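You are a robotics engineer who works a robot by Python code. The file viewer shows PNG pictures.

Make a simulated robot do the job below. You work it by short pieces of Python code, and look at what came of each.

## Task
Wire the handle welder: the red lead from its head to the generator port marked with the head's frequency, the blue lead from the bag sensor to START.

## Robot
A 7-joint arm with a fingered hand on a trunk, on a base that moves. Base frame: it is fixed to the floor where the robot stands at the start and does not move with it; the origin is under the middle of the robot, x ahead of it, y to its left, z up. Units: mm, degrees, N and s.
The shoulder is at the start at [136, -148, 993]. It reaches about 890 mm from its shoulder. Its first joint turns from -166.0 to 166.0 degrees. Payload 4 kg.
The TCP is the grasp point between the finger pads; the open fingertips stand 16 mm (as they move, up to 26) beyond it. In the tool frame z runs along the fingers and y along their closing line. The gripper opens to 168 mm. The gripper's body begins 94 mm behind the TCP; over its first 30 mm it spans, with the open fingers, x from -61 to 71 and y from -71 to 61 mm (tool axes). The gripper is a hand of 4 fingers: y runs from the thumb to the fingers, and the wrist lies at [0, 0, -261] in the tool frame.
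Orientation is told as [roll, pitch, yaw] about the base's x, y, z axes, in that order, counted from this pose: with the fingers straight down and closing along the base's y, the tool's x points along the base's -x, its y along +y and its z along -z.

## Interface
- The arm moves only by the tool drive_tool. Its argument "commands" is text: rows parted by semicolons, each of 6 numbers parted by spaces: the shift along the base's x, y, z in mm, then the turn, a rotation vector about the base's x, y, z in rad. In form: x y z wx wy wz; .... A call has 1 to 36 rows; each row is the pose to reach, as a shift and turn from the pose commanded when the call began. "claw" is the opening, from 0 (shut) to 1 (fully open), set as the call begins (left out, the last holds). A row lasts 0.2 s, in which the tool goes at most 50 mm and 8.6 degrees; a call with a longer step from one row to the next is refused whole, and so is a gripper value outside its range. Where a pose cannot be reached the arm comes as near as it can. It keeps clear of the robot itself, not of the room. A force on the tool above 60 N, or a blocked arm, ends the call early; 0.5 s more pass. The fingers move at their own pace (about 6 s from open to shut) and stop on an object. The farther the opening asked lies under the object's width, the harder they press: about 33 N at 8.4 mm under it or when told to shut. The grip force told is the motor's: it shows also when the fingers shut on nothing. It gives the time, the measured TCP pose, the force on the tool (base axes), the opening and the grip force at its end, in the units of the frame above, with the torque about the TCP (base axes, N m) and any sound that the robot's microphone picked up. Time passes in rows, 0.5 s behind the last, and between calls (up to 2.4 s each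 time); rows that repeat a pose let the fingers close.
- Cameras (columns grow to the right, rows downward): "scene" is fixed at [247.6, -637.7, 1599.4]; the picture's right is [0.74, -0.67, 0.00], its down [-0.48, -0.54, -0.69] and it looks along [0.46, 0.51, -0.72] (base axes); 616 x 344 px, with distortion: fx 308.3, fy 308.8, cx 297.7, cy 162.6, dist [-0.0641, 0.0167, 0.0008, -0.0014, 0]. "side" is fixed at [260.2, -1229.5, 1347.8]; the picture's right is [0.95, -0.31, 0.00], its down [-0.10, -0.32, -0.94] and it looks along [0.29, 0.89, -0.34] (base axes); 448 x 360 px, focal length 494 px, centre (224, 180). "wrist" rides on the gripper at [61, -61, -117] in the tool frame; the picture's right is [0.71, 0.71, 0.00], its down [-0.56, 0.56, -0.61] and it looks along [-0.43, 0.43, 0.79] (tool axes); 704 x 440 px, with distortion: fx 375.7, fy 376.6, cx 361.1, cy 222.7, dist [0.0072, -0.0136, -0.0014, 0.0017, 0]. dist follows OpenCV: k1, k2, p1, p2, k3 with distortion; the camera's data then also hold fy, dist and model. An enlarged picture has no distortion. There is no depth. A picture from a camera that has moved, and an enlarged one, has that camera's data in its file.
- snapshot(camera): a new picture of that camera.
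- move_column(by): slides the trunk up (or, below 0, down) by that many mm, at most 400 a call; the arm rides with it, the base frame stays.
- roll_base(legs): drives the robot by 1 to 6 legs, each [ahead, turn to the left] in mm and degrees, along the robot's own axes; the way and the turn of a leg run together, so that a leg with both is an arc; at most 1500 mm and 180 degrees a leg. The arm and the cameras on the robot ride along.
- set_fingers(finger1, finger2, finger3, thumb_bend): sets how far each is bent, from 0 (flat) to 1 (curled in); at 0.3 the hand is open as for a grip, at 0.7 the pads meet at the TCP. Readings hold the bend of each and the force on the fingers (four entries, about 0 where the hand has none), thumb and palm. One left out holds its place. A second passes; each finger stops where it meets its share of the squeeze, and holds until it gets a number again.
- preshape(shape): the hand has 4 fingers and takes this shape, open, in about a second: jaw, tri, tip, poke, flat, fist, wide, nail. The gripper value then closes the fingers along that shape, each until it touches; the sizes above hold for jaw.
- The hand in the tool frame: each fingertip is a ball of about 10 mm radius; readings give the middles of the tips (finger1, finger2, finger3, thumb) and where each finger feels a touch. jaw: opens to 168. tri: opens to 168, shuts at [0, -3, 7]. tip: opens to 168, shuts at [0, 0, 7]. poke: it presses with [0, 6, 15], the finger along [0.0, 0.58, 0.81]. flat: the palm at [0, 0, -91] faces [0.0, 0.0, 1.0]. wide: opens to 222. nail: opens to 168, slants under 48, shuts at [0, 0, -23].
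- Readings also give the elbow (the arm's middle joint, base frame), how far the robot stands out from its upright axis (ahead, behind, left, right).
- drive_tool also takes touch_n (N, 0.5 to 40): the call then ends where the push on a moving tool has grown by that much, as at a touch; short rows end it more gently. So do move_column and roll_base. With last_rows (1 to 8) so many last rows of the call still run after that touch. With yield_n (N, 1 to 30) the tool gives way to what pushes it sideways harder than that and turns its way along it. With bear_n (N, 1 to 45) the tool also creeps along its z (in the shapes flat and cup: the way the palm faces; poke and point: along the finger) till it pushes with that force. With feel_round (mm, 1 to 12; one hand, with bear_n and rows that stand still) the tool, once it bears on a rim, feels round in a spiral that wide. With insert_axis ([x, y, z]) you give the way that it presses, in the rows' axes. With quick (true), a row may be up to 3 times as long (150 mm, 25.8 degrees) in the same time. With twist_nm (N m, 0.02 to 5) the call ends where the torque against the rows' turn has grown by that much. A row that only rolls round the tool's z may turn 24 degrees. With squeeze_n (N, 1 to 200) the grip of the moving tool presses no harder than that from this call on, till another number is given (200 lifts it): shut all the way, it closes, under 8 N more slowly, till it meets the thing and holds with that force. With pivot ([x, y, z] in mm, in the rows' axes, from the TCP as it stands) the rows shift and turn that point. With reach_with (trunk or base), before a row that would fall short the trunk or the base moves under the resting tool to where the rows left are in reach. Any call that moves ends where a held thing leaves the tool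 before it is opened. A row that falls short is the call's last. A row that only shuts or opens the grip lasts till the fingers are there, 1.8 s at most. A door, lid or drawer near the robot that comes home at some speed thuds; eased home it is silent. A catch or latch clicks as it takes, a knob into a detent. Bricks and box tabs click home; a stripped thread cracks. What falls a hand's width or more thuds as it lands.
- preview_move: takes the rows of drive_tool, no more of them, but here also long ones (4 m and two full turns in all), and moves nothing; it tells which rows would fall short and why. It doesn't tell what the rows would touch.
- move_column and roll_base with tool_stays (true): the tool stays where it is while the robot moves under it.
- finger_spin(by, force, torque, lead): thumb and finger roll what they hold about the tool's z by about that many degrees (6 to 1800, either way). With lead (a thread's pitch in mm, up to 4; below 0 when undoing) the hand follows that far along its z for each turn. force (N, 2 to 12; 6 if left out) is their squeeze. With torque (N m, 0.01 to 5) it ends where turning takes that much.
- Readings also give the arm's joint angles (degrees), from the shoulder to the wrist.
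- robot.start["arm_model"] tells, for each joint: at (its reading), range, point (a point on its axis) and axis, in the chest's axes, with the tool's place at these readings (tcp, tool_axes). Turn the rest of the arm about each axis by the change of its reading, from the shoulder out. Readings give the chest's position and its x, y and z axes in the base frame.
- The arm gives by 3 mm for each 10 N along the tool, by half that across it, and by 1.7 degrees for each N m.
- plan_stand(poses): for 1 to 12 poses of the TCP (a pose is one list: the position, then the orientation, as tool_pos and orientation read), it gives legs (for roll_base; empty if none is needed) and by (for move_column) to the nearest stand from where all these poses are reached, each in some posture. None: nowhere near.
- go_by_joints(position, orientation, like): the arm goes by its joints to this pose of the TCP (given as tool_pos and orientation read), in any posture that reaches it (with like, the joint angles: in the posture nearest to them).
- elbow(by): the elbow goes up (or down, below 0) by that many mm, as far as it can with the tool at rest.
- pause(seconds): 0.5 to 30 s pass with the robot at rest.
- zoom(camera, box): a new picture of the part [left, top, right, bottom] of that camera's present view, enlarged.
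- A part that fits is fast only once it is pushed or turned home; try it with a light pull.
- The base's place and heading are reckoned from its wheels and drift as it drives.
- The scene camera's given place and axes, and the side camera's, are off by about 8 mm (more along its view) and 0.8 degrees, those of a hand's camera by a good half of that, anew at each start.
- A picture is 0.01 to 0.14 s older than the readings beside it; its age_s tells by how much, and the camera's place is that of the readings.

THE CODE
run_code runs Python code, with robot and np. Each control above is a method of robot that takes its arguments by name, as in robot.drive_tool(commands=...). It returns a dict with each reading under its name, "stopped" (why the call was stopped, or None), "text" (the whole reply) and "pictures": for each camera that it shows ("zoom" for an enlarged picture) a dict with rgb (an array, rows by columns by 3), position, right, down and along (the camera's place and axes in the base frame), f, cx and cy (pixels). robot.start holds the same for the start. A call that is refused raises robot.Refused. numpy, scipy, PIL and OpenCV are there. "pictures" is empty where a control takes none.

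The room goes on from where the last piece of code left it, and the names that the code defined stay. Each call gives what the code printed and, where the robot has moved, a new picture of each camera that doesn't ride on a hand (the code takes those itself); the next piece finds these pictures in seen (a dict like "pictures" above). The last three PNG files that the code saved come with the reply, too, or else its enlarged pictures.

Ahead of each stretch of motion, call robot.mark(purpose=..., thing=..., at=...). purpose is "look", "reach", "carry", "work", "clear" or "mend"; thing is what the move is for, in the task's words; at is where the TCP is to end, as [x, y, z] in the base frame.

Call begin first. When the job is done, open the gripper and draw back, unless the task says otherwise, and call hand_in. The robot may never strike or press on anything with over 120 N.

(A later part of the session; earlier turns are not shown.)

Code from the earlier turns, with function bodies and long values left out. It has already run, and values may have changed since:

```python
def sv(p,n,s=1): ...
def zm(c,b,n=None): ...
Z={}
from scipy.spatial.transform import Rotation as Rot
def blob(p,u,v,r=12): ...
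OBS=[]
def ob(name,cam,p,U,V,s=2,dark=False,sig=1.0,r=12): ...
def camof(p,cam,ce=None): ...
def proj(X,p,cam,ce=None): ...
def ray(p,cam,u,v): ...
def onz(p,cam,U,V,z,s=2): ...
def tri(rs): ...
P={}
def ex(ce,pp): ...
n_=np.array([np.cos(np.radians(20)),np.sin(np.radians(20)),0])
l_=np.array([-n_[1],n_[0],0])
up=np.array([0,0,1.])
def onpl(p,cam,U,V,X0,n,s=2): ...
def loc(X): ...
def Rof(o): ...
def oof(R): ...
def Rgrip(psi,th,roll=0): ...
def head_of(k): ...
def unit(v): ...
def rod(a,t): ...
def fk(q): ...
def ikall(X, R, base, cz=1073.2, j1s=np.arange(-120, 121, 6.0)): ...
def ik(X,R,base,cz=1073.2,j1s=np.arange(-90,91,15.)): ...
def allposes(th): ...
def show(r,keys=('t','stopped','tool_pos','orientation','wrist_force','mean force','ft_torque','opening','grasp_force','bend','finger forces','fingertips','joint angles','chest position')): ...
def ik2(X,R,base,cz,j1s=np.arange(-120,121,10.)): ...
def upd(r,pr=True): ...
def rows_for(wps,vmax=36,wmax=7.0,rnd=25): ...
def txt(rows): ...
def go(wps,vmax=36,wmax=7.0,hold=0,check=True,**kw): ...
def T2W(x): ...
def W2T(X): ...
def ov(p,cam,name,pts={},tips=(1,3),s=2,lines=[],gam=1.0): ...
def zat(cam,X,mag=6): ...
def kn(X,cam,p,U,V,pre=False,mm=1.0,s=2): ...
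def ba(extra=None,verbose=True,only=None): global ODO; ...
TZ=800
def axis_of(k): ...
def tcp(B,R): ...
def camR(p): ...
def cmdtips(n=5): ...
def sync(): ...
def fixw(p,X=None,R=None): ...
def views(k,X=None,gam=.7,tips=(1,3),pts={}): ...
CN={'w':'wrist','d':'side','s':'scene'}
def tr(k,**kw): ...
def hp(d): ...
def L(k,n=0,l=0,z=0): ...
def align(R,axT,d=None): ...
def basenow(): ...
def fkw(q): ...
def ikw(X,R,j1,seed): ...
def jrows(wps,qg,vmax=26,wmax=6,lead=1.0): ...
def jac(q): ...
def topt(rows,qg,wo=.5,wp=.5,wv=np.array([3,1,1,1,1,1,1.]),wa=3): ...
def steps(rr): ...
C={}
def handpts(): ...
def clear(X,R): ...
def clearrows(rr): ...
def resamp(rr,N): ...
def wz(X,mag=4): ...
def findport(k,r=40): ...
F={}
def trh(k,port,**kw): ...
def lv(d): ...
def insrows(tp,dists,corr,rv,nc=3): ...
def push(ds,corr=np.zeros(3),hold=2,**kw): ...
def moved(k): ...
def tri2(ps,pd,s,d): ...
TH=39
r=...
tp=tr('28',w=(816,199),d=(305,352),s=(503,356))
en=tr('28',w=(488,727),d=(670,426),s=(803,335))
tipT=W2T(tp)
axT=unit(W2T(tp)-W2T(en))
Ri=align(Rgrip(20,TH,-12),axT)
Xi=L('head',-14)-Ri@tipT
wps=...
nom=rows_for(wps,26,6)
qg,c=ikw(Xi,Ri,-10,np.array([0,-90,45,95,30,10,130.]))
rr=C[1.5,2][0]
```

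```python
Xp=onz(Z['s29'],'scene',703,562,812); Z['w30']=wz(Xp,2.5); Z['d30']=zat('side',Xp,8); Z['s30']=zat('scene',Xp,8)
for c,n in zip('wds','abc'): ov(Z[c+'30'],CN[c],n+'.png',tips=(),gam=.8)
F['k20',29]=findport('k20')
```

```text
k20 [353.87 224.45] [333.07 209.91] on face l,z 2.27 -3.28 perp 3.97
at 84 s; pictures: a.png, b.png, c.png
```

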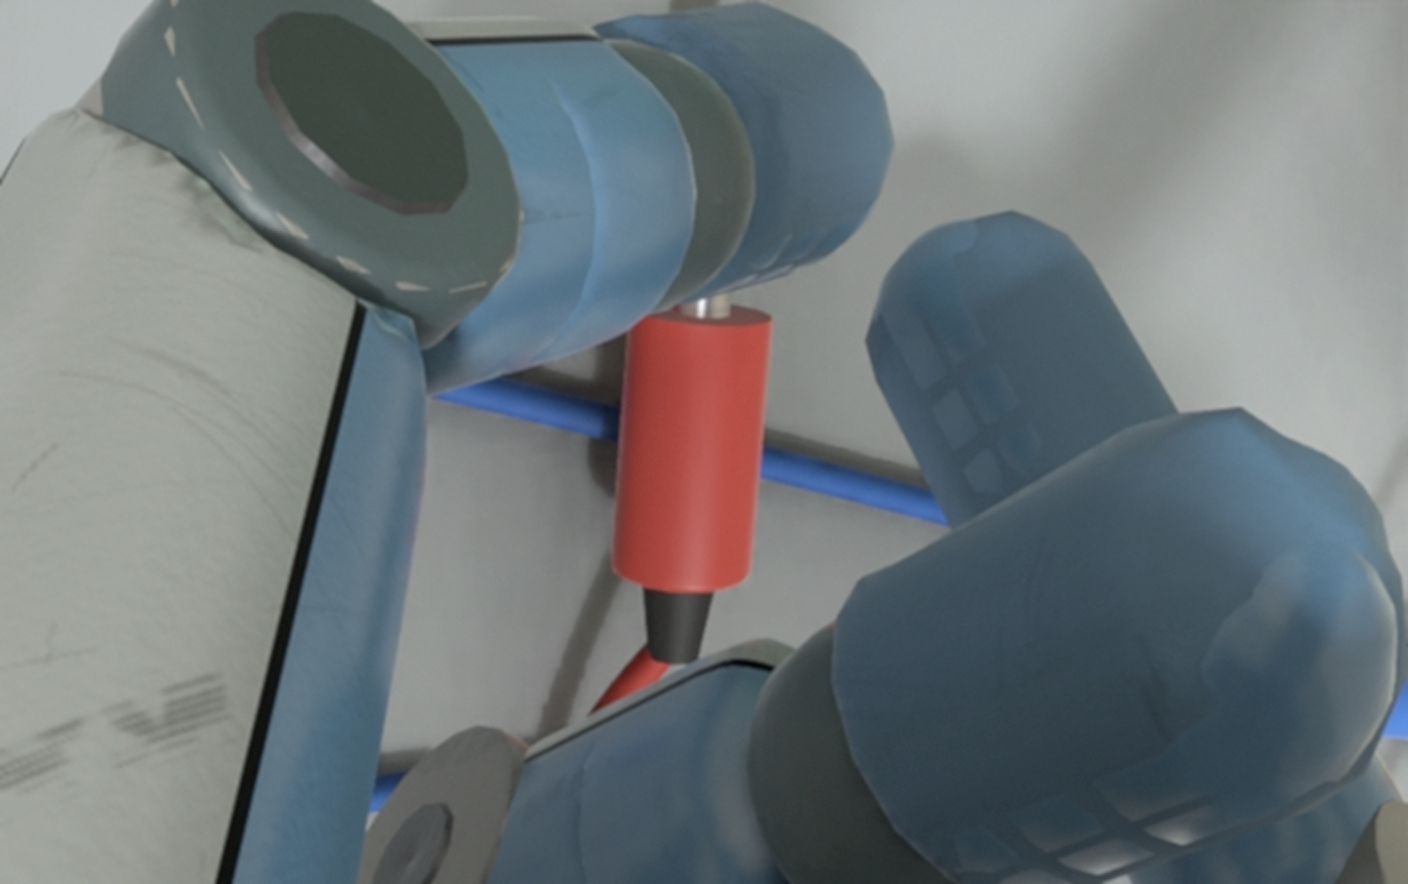

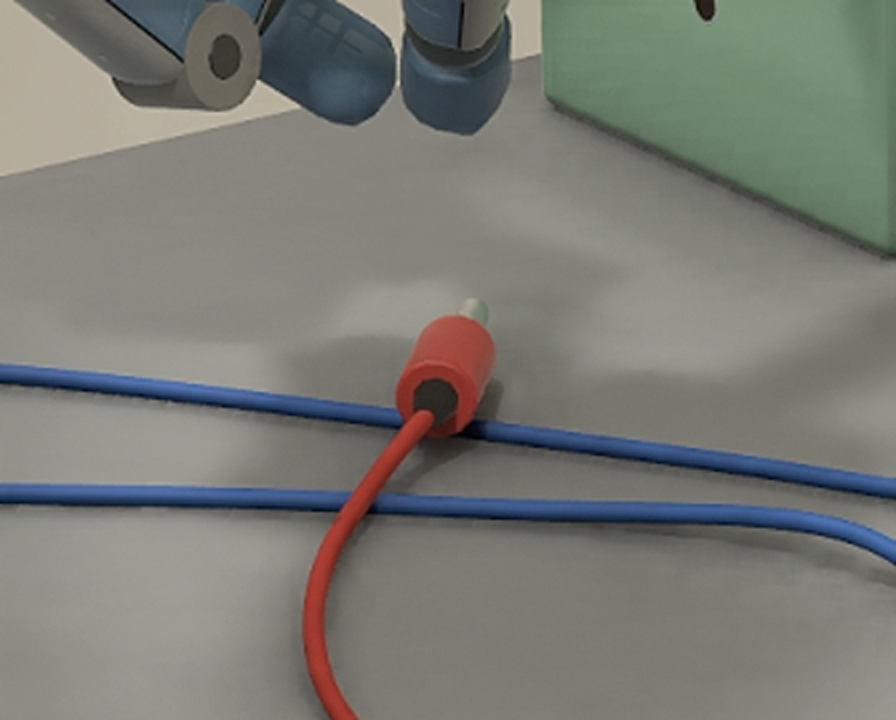

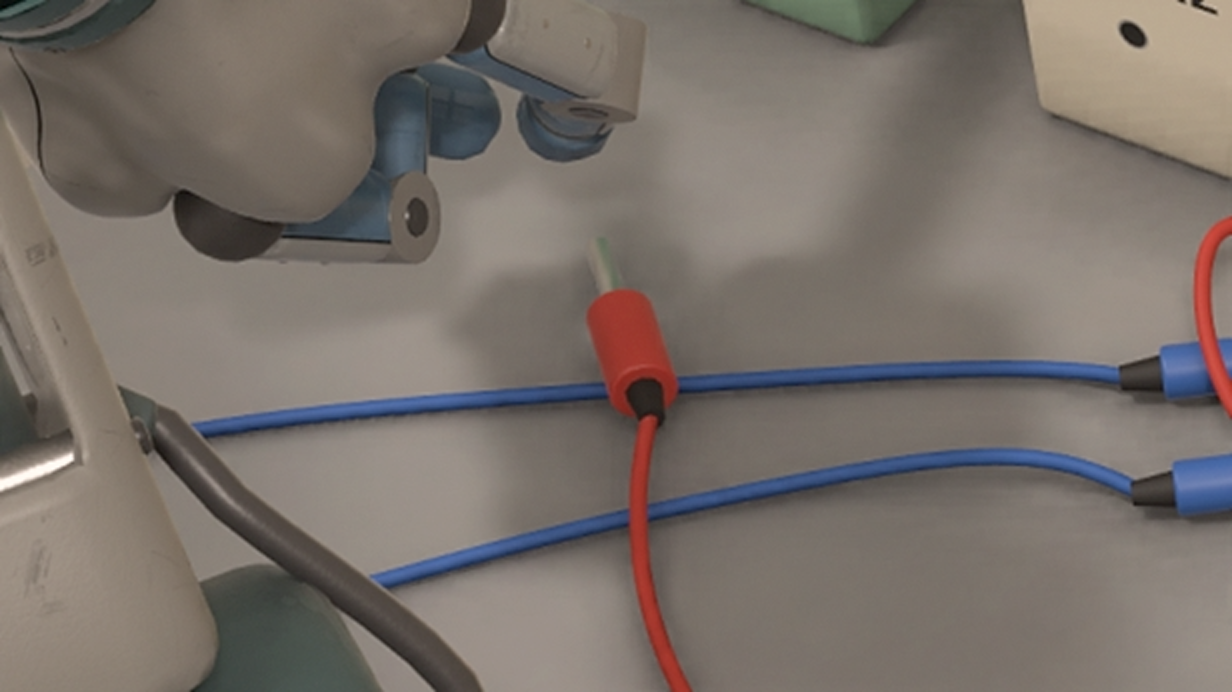

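```python
for (k,v),(q,uv) in F.items():
    OBS.append((k,'wrist',{a:b for a,b in q.items() if a!='rgb'},uv[0],uv[1],0.7*q['f']/np.linalg.norm(P[k]-q['position'])))
USED=set(F); ba(ex,only=('k35','head','start','out','k20','b1t','b1e','b2t','b2e'))
robot.mark(purpose='mend',thing='second red lead plug',at=[float(x) for x in Xp+6*up])
upd(robot.set_fingers(finger2=0.64,thumb_bend=0.64)); sync()
Z['w30']=wz(Xp,2.5); Z['d30']=zat('side',Xp,8); Z['s30']=zat('scene',Xp,8)
for c,n in zip('wds','abc'): ov(Z[c+'30'],CN[c],n+'.png',tips=(),gam=.8)
```

```text
scene [ 7.01 -2.61  2.5   0.17  0.45  0.36] [2.57 1.84 2.16 0.11 0.15 0.13]
side [ 7.25 -4.85  5.13  0.39 -0.17 -0.15] [2.15 1.83 2.47 0.1  0.11 0.13]
wrist [-2.89 -1.73 -3.1   0.33 -0.08  0.15] [0.67 0.66 1.34 0.09 0.16 0.16]
odo [-6.9   1.58  0.08] [1.35 1.69 0.2 ] known [2.0, 1.4, 1.4, 1.8, 0.6, 1.0, 0.9, 0.5, 1.9, 1.2, 1.3, 0.9]
b1e [672.27  92.34 806.12] [1.01 1.21 1.17] [0.7, 0.4, 0.2]
b1t [717.88  63.8  805.7 ] [0.99 1.12 1.18] [0.5, 0.4, 0.5]
b2e [652.04  60.08 805.45] [0.97 1.13 1.19] [0.3, 0.2, 0.3]
b2t [697.35  31.29 805.57] [0.95 1.04 1.19] [0.4, 0.1, 0.3]
head [677.61 298.4  838.96] [1.34 1.66 1.31] [0.3, 0.2, 0.5]
k20 [728.95 158.15 838.53] [0.99 0.74 1.06] [0.2, 0.2, 0.2, 4.7]
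k35 [751.85  93.88 838.77] [0.85 0.6  1.04] [0.3, 0.1, 0.1, 3.7, 0.4]
out [ 888.3  -166.11  838.17] [0.93 0.91 1.28] [0.1, 0.0]
start [778.01  21.68 838.76] [0.75 0.54 1.04] [0.3, 0.2, 0.2, 4.8, 3.0, 2.9]
t: 85.7 | tool_pos: [586.1, 208.2, 866.9] | orientation: [11.3, 35.6, -137.5] | wrist_force: [0.3, -0.2, 0.3] | mean force: [0.0, 0.16, -0.17] | ft_torque: [0.02, 0.02, 0.0] | opening: 114.7 | grasp_force: 0.1 | bend: [0.0, 0.67, 1.0, 0.66] | finger forces: [0.1, 0.0, 0.0, 0.0, 0.0, 0.0] | fingertips: [[126.8, 0.0, -15.6], [-0.3, 17.3, 6.8], [24.0, 0.2, -52.6], [0.7, -17.8, 6.4]] | joint angles: [-21.8, -92.4, 26.5, 122.2, 30.0, 6.9, 119.8] | robot x, y, heading: [132.4, -90.2, -35.1] | chest position: [131.3, -91.4, 1074.3] | stops so far: 1
at 86 s; pictures: scene, side, a.png, b.png, c.png
```

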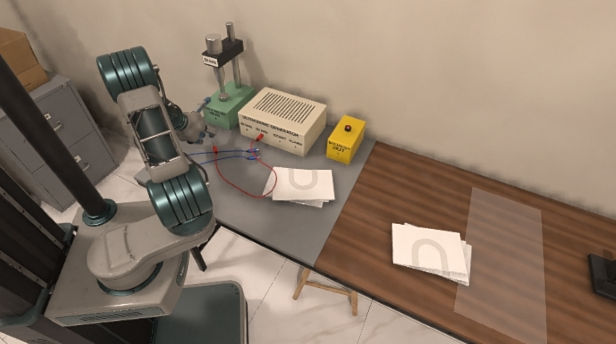

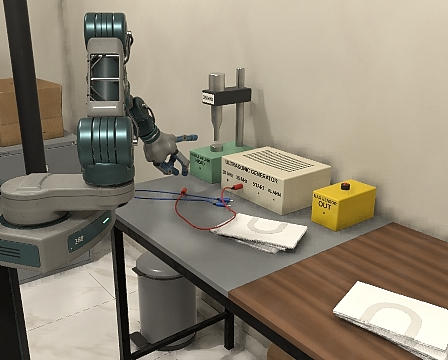

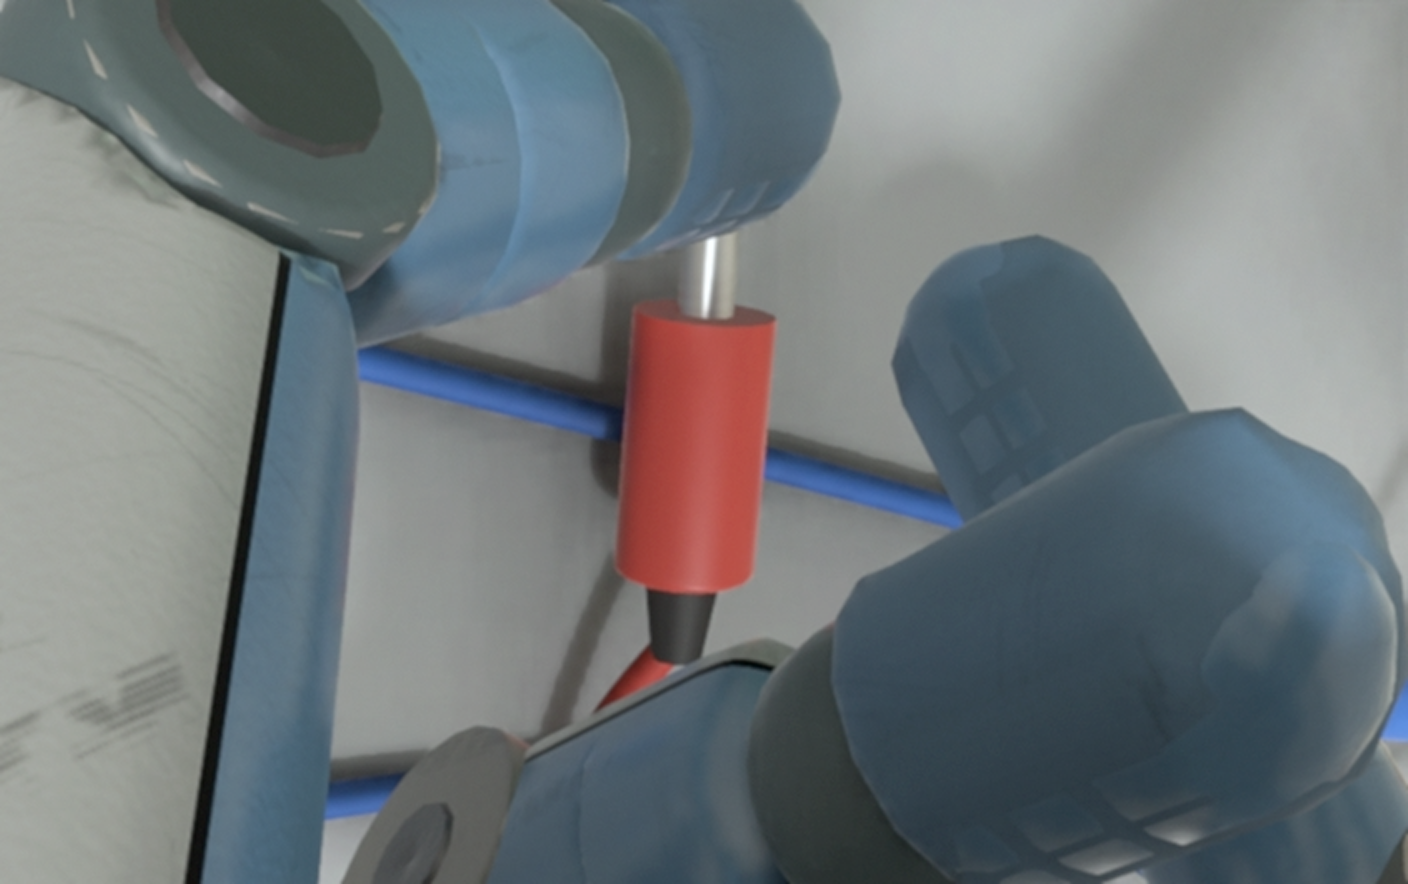

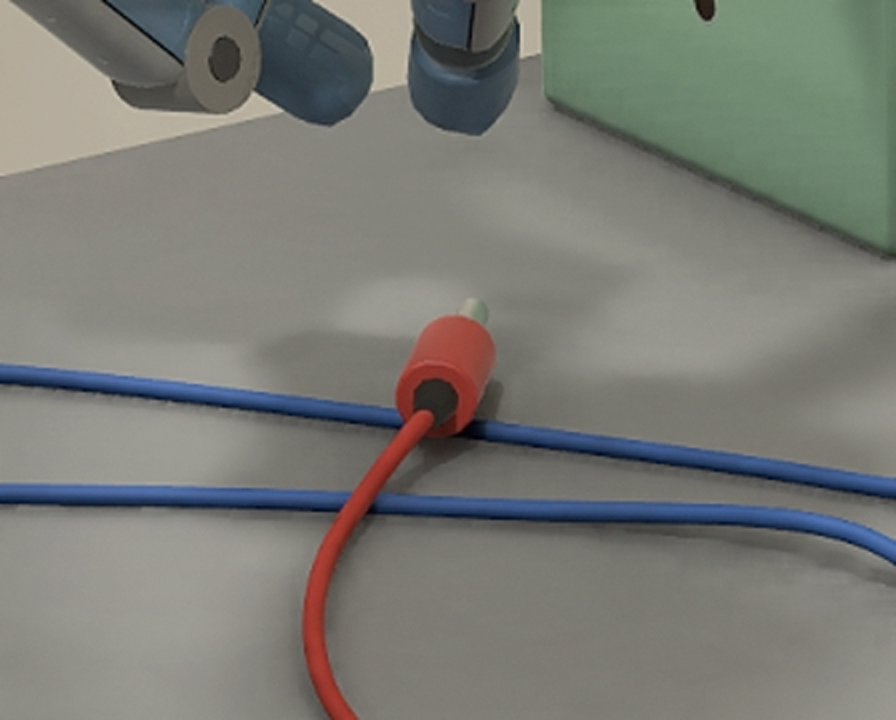

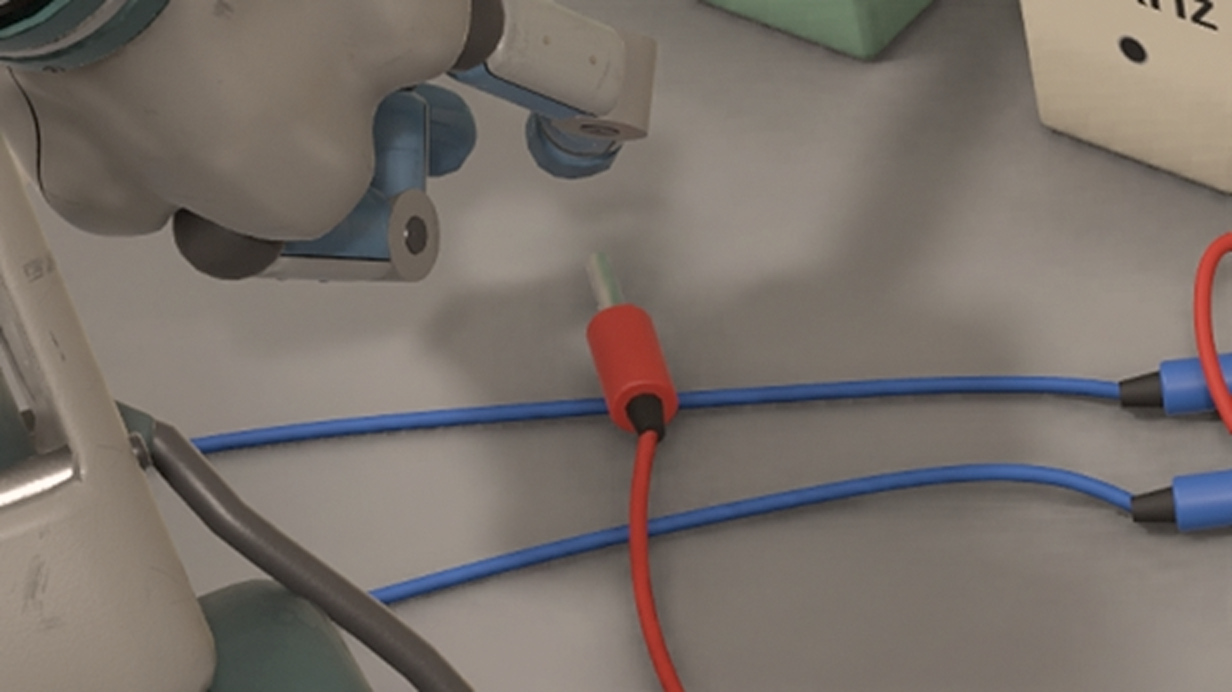

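```python
tp=tr('30',d=(475,308),s=(596,255)); en=tr('30',w=(676,657),d=(430,411),s=(651,429)); fr=tr('30',w=(704,313),d=(459,349),s=(617,325)); re=tr('30',w=(685,572),d=(436,399),s=(643,407))
print(hp(tp-en),hp(fr-re),hp(fr-en))
a=unit((tp-en)*[1,1,0]); t=np.cross(up,a)
for U,V in [(370,362),(600,421),(780,466),(950,511)]:
    X=onz(Z['w30'],'wrist',U,V,800.3)-fr; print('cord',X@a,X@t)
for U,V in [(520,412),(600,407),(690,400),(780,393)]:
    X=onz(Z['s30'],'scene',U,V,800.3)-fr; print('cord',X@a,X@t)
```

```text
[607.16 215.21 808.24] [0.11, 0.11] tool [-17.31  -2.65  60.14] loc [-94.47 163.5  -30.53]
[582.19 149.73 813.13] [0.42, 0.42, 0.17] tool [-65.4   36.07  26.64] loc [-140.33  110.52  -25.64]
[596.35 187.06 810.92] [0.73, 0.88, 0.53] tool [-37.69  14.05  45.24] loc [-114.26  140.75  -27.85]
[585.66 158.72 811.9 ] [0.08, 0.24, 0.31] tool [-59.09  30.69  31.72] loc [-133.99  117.78  -26.87]
(np.float64(69.12641054060977), np.float64(-3.990017263645128), np.float64(70.24630864420996)) (np.float64(69.33531330725303), np.float64(-1.8508786219266269), np.float64(30.298300554037255)) (np.float64(69.22290805385077), np.float64(-3.173016694032747), np.float64(39.98236810098469))
cord -8.107205469704493 34.174984131455666
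cord -15.786918921764393 6.594954155285865
cord -22.596837165720718 -18.386608982253314
cord -30.30663820476359 -45.44535475679877
cord -8.627450045002867 27.0365325222005
cord -13.918986060926928 9.24210174953312
cord -19.422416214690756 -10.918062172708977
cord -24.942044142173888 -31.1375617754686
at 86 s; pictures: none, as the robot has not moved
```

```python
Rg=Rgrip(69.2,37); G=fr-12*a; G[2]=TZ
r=go([(tcp(G+45*up,Rg),Rg),(tcp(G+18*up,Rg),Rg)],14,6); print(sync())
if r and not r['stopped']:
    r=upd(robot.drive_tool(commands=txt([-up*d for d in (1.5,3,4,4.8,5.6,6.4,7.2)]),touch_n=2)); print(sync(),T2W([0,0,7])); views('31',G+10*up)
```

```text
t: 88.2 | tool_pos: [590.7, 171.5, 825.0] | orientation: [-0.1, 37.1, -110.7] | wrist_force: [0.4, -0.6, -0.6] | ft_torque: [0.0, -0.02, -0.01] | opening: 115.4 | grasp_force: 0.0 | bend: [0.0, 0.64, 1.0, 0.64] | finger forces: [0.0, 0.0, 0.0, 0.0, 0.0, 0.0] | fingertips: [[126.8, 0.0, -15.6], [-0.4, 22.5, 7.3], [24.0, 0.2, -52.6], [0.1, -21.6, 7.1]] | joint angles: [-2.9, -77.3, 32.2, 123.2, -14.7, -9.7, 67.7] | joints allow a turn about the tool's z of: [110.0, -240.0] | robot x, y, heading: [132.4, -90.2, -35.1] | chest position: [131.3, -91.5, 1074.3] | stops so far: 1
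[590.38 172.02 823.88]
t: 90.0 | tool_pos: [589.4, 172.0, 819.3] | orientation: [-0.2, 37.0, -110.9] | wrist_force: [-2.0, 1.1, 1.4] | ft_torque: [0.01, 0.04, 0.0] | opening: 115.4 | grasp_force: 0.1 | bend: [0.0, 0.64, 1.0, 0.64] | finger forces: [0.0, 0.0, 0.0, 0.1, 0.0, 0.0] | fingertips: [[126.8, 0.0, -15.6], [-0.4, 22.5, 7.3], [24.0, 0.2, -52.6], [0.1, -22.0, 6.0]] | joint angles: [-3.0, -77.2, 33.3, 123.1, -14.7, -10.6, 67.6] | joints allow a turn about the tool's z of: [110.0, -240.0] | robot x, y, heading: [132.4, -90.2, -35.1] | chest position: [131.2, -91.5, 1074.3] | stops so far: 1 | stopped in row 7: the force on the tool changed by as much as was asked; the commanded pose now lies on the row's line, as far along as the tool got
[590.37 171.97 819.3 ] [591.85 175.92 813.71]
at 90 s; pictures: scene, side, a.png, b.png, c.png
```

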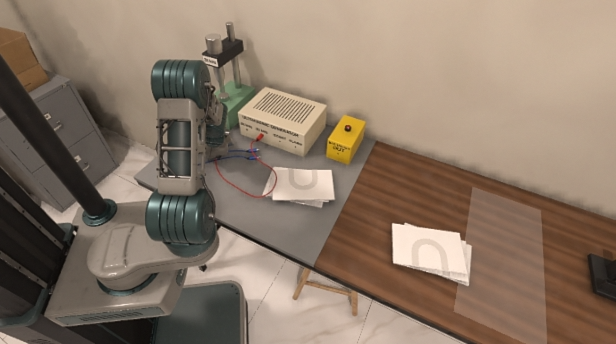

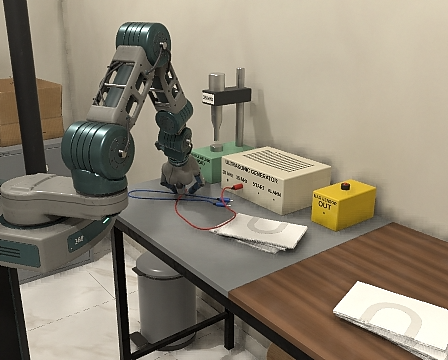

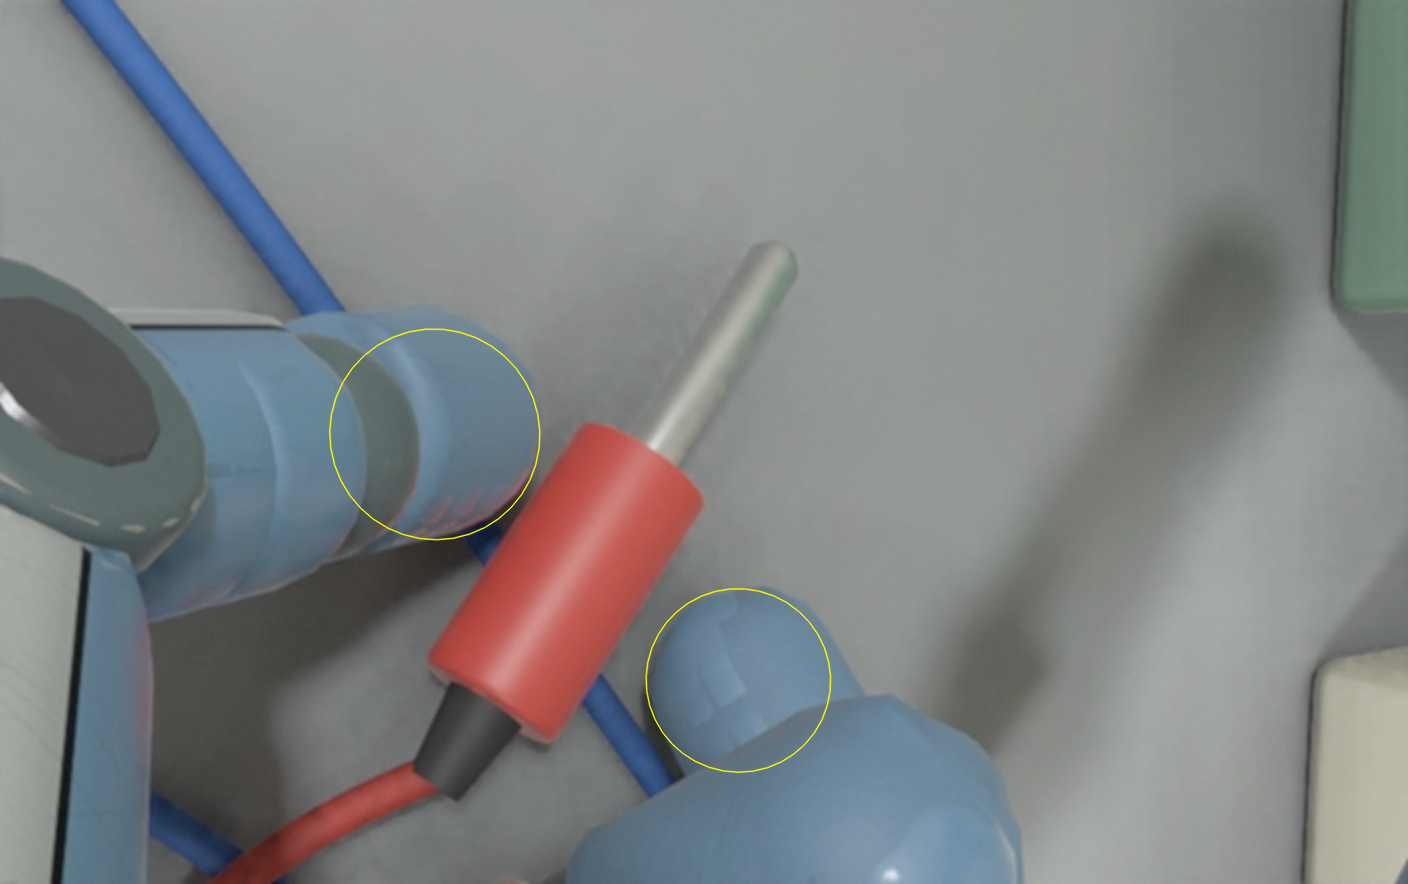

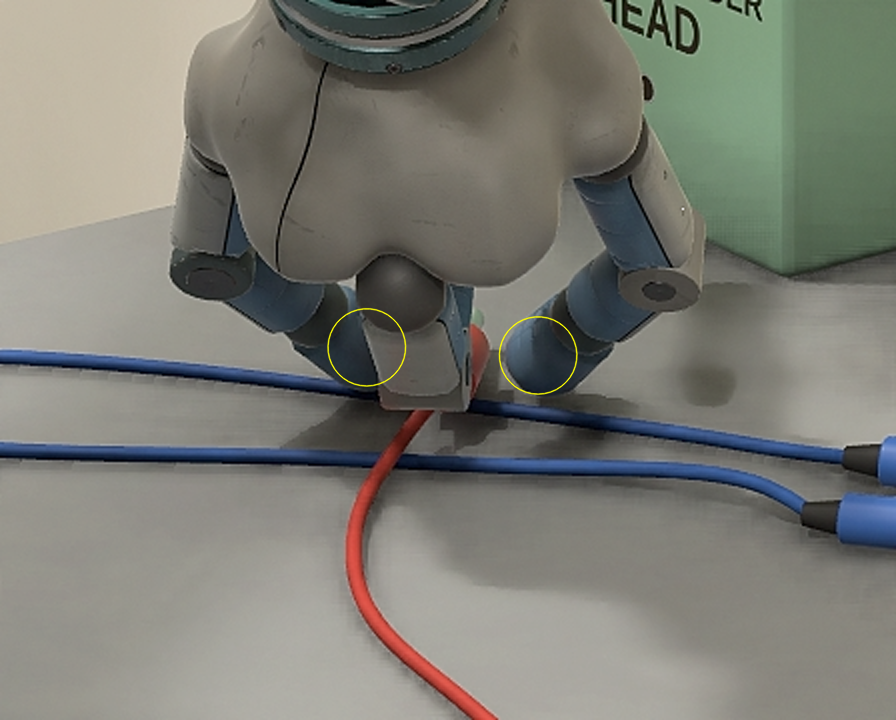

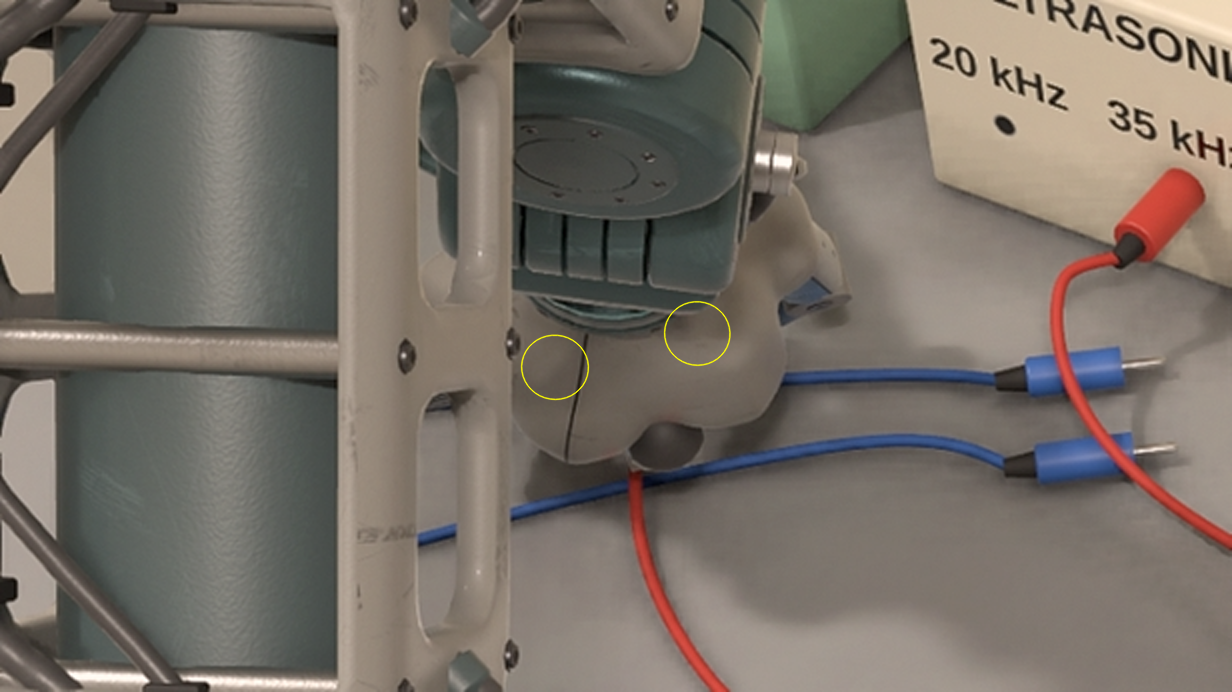

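```python
upd(robot.set_fingers(finger2=0.72,thumb_bend=0.69))
r=upd(robot.drive_tool(commands=txt([-.7*up]+[-1.4*up]*6),squeeze_n=6))
if min(r['finger forces'][1],r['finger forces'][4])<1.5: r=upd(robot.pause(seconds=0.8))
if min(r['finger forces'][1],r['finger forces'][4])>1.5:
    robot.mark(purpose='carry',thing='second red lead plug to the HEAD port',at=[float(x) for x in P['head']-55*n_+9*up])
    r=upd(robot.drive_tool(commands=txt([up*d+a*max(0,d-8)*.7 for d in (1.5,4,8,14,21,26,28)])))
print(sync()); views('32')
```

```text
t: 91.3 | tool_pos: [590.5, 171.1, 819.7] | orientation: [-0.3, 37.0, -110.9] | wrist_force: [-2.8, -0.5, 3.0] | mean force: [-1.35, 0.18, 2.01] | ft_torque: [0.02, 0.08, 0.03] | opening: 115.3 | grasp_force: 0.1 | bend: [0.0, 0.66, 1.0, 0.66] | finger forces: [0.1, 0.1, 0.0, 0.0, 0.1, 0.1] | fingertips: [[126.8, 0.0, -15.6], [0.1, 17.2, 6.8], [24.0, 0.2, -52.6], [-0.2, -19.6, 7.6]] | joint angles: [-3.0, -77.2, 33.2, 123.1, -14.8, -10.5, 67.6] | robot x, y, heading: [132.4, -90.2, -35.1] | chest position: [131.0, -91.6, 1074.3] | stops so far: 1
t: 93.0 | tool_pos: [590.1, 171.1, 819.7] | orientation: [-0.4, 37.2, -110.9] | wrist_force: [-2.7, 1.3, 4.9] | mean force: [-2.87, 0.67, 5.15] | ft_torque: [0.06, 0.1, 0.01] | opening: 114.4 | grasp_force: 2.9 | bend: [0.0, 0.67, 1.0, 0.68] | finger forces: [0.0, 2.9, 0.0, 0.0, 2.5, 0.0] | fingertips: [[126.8, 0.0, -15.6], [0.2, 17.0, 8.0], [24.0, 0.2, -52.6], [-0.5, -14.9, 7.9]] | touch: [-, [-0.8, 7.7, 8.2], -, [-1.1, -7.9, 8.7]] | joint angles: [-2.9, -77.2, 33.2, 123.2, -15.0, -10.6, 67.5] | joints allow a turn about the tool's z of: [110.0, -240.0] | robot x, y, heading: [132.4, -90.2, -35.1] | chest position: [130.9, -91.5, 1074.2] | stops so far: 1
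t: 94.7 | tool_pos: [595.9, 186.2, 845.6] | orientation: [0.0, 37.0, -110.8] | wrist_force: [-0.9, -0.1, 0.1] | ft_torque: [0.0, -0.04, 0.0] | opening: 114.3 | grasp_force: 3.4 | bend: [0.0, 0.66, 1.0, 0.69] | finger forces: [0.0, 3.6, 0.0, 0.1, 3.5, 0.1] | fingertips: [[126.8, 0.0, -15.6], [-0.5, 18.1, 8.6], [24.0, 0.2, -52.6], [-0.4, -14.7, 6.5]] | touch: [-, [-1.3, 8.3, 8.1], -, [-1.0, -7.0, 9.6]] | joint angles: [-4.7, -76.5, 29.1, 121.5, -13.8, -5.2, 69.9] | joints allow a turn about the tool's z of: [100.0, -240.0] | robot x, y, heading: [132.4, -90.2, -35.1] | chest position: [131.4, -91.5, 1074.3] | stops so far: 1
[595.52 185.16 845.95]
at 95 s; pictures: scene, side, a.png, b.png, c.png
```

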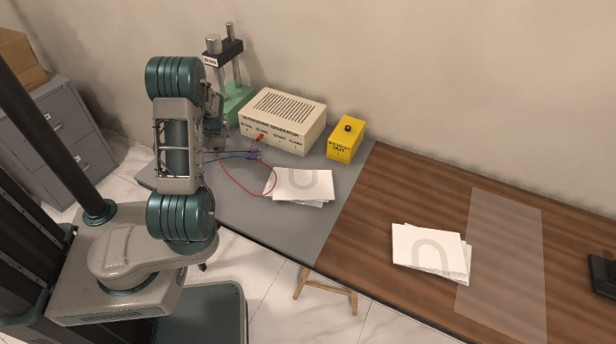

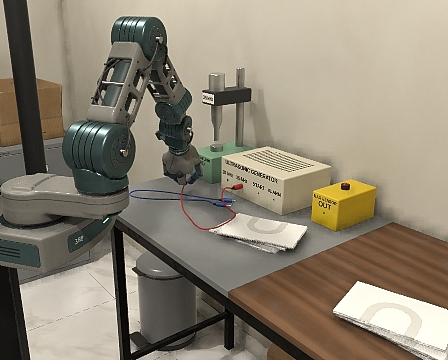

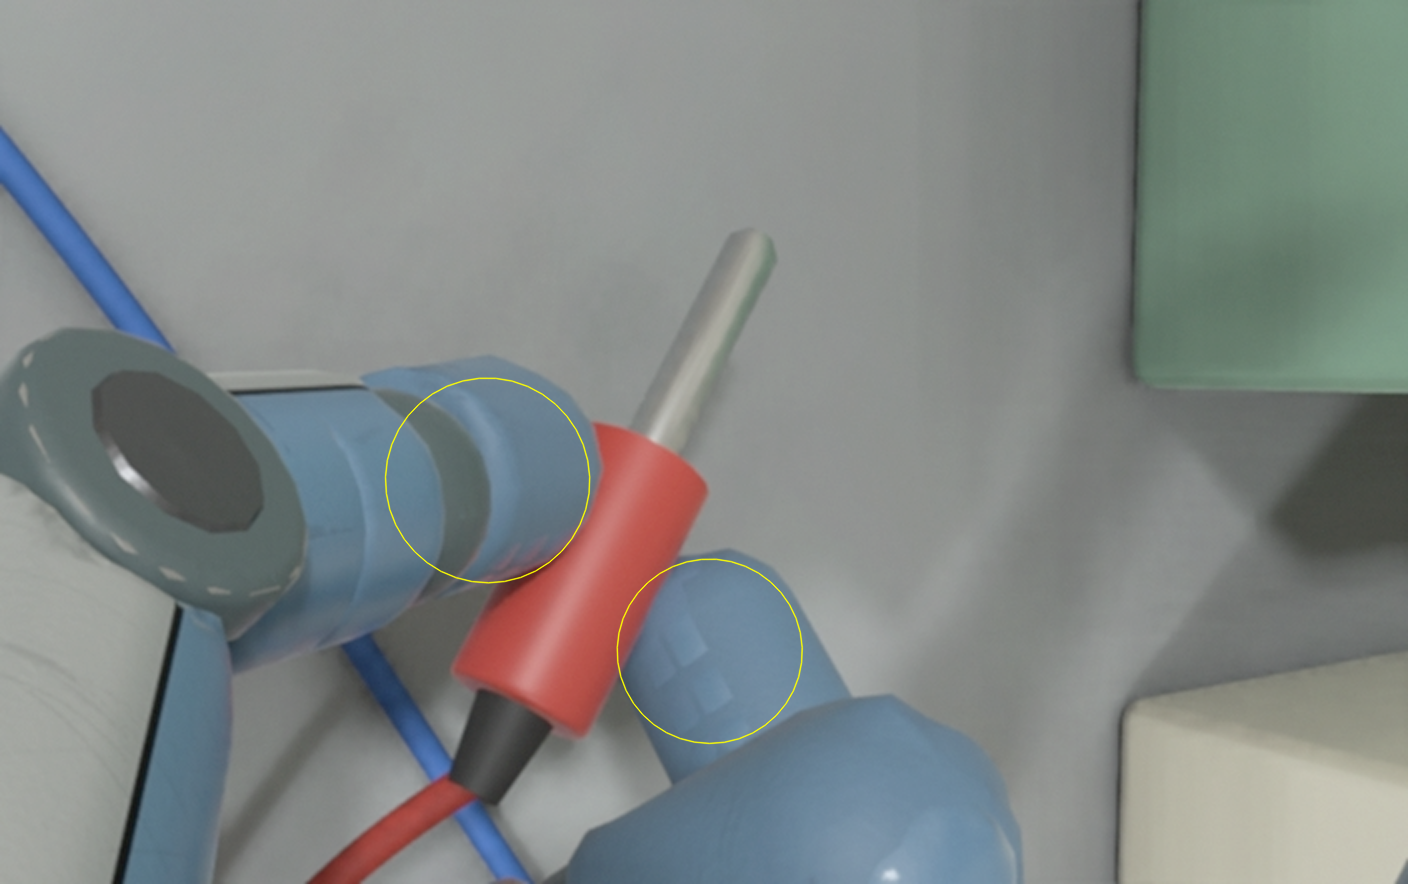

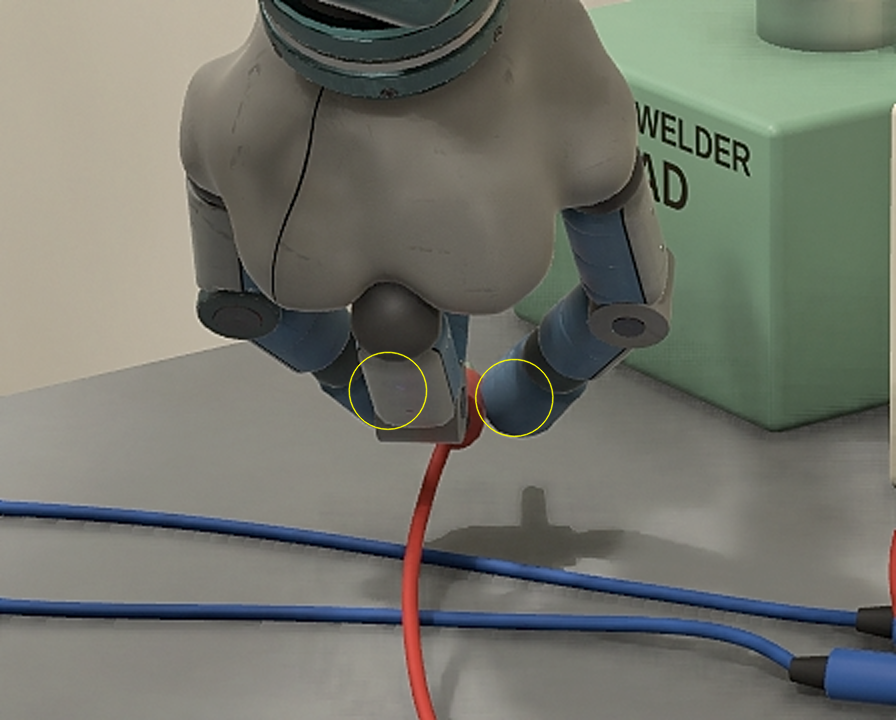

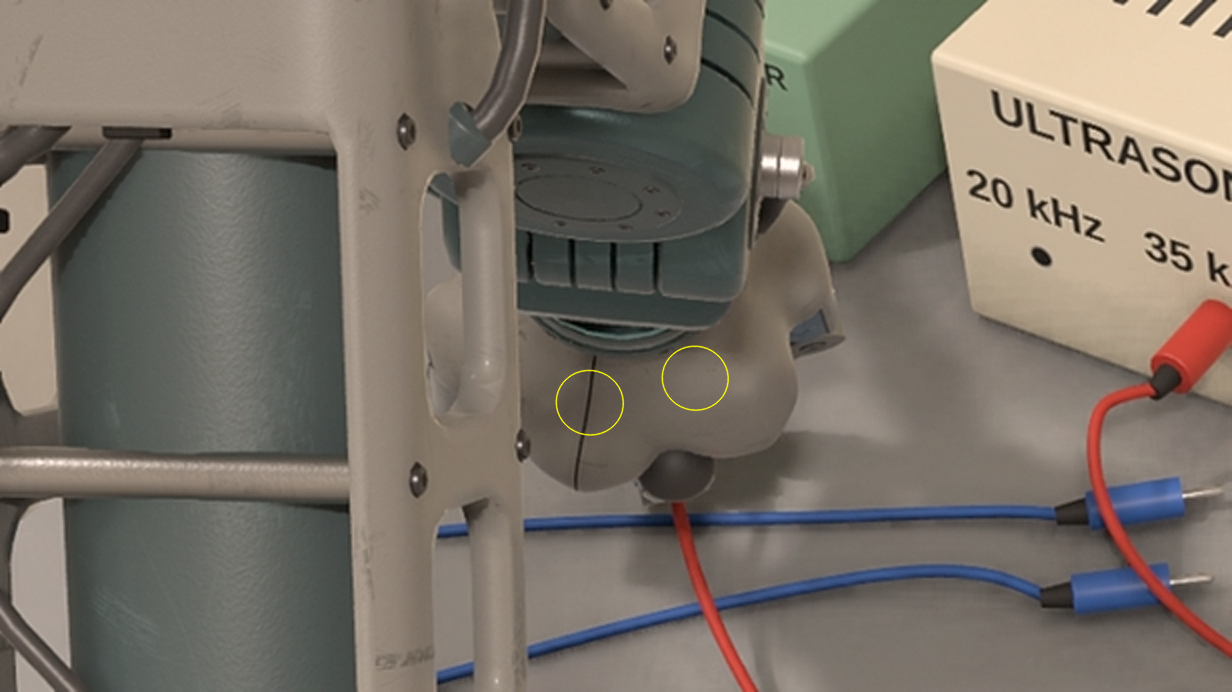

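```python
tp=onz(Z['w32'],'wrist',759,236,807.5+26.5); en=onz(Z['w32'],'wrist',473,790,812+26.5); print(hp(tp-en))
tipT=W2T(tp); axT=unit(W2T(tp)-W2T(en))
Ri=align(Rgrip(20,39,-13),axT); Xi=L('head',-11)-Ri@tipT
wps=[(Xi-18*n_-22*l_+2*up,Rgrip(26,39,-10)),(Xi,Ri)]; print(clearrows(rows_for(wps,15,6)),clear(Xi+24*n_,Ri))
r=go(wps,15,6)
if r:
    print(sync(),Xi); views('33',pts={'head':P['head']},tips=())
    F['head',33]=findport('head'); ov(F['head',33][0],'wrist','c.png',tips=(),gam=.7)
    Z['dd']=zat('side',P['head']-35*n_,10); ov(Z['dd'],'side','b.png',tips=(),s=3,lines=[[P['head'],P['head']-90*n_]])
```

```text
(np.float64(75.36062404394832), np.float64(-3.837055264152488), np.float64(67.24527390471978))
{'table': 29, 'weld': 36, 'anvil': 26, 'horn': 23, 'horn2': 39} {'table': 29.24417278071735, 'paper': 286.6337320105571, 'gen': 88.87595925081955, 'weld': 15.335026114724723, 'anvil': 19.36840690721249, 'horn': 0.05600383823537136, 'horn2': 35.5368017745588, 'block': 94.69506144551825, 'sens': 427.8523527622112, 'lamp': 473.3246661990493}
t: 97.5 | tool_pos: [623.2, 282.4, 847.1] | orientation: [17.1, 40.9, -155.1] | wrist_force: [-0.4, 0.5, 0.3] | ft_torque: [-0.02, -0.05, -0.01] | opening: 114.1 | grasp_force: 3.3 | bend: [0.0, 0.66, 1.0, 0.69] | finger forces: [0.0, 3.4, 0.0, 0.0, 3.3, 0.1] | fingertips: [[126.8, 0.0, -15.6], [-0.5, 18.1, 8.6], [24.0, 0.2, -52.6], [-0.4, -14.7, 6.5]] | touch: [-, [-0.6, 8.6, 7.2], -, [-0.6, -5.9, 8.5]] | joint angles: [-43.5, -75.4, 46.0, 98.5, 47.4, 21.1, 131.5] | joints allow a turn about the tool's z of: [40.0, -300.0] | robot x, y, heading: [132.4, -90.2, -35.1] | chest position: [131.3, -91.4, 1074.3] | stops so far: 1
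[623.28 282.53 847.27] [623.21 282.61 847.23]
head [352.61 220.72] [344.62 225.16] on face l,z -0.69 -1.7 perp 0.97
at 98 s; pictures: scene, side, a.png, c.png, b.png
```

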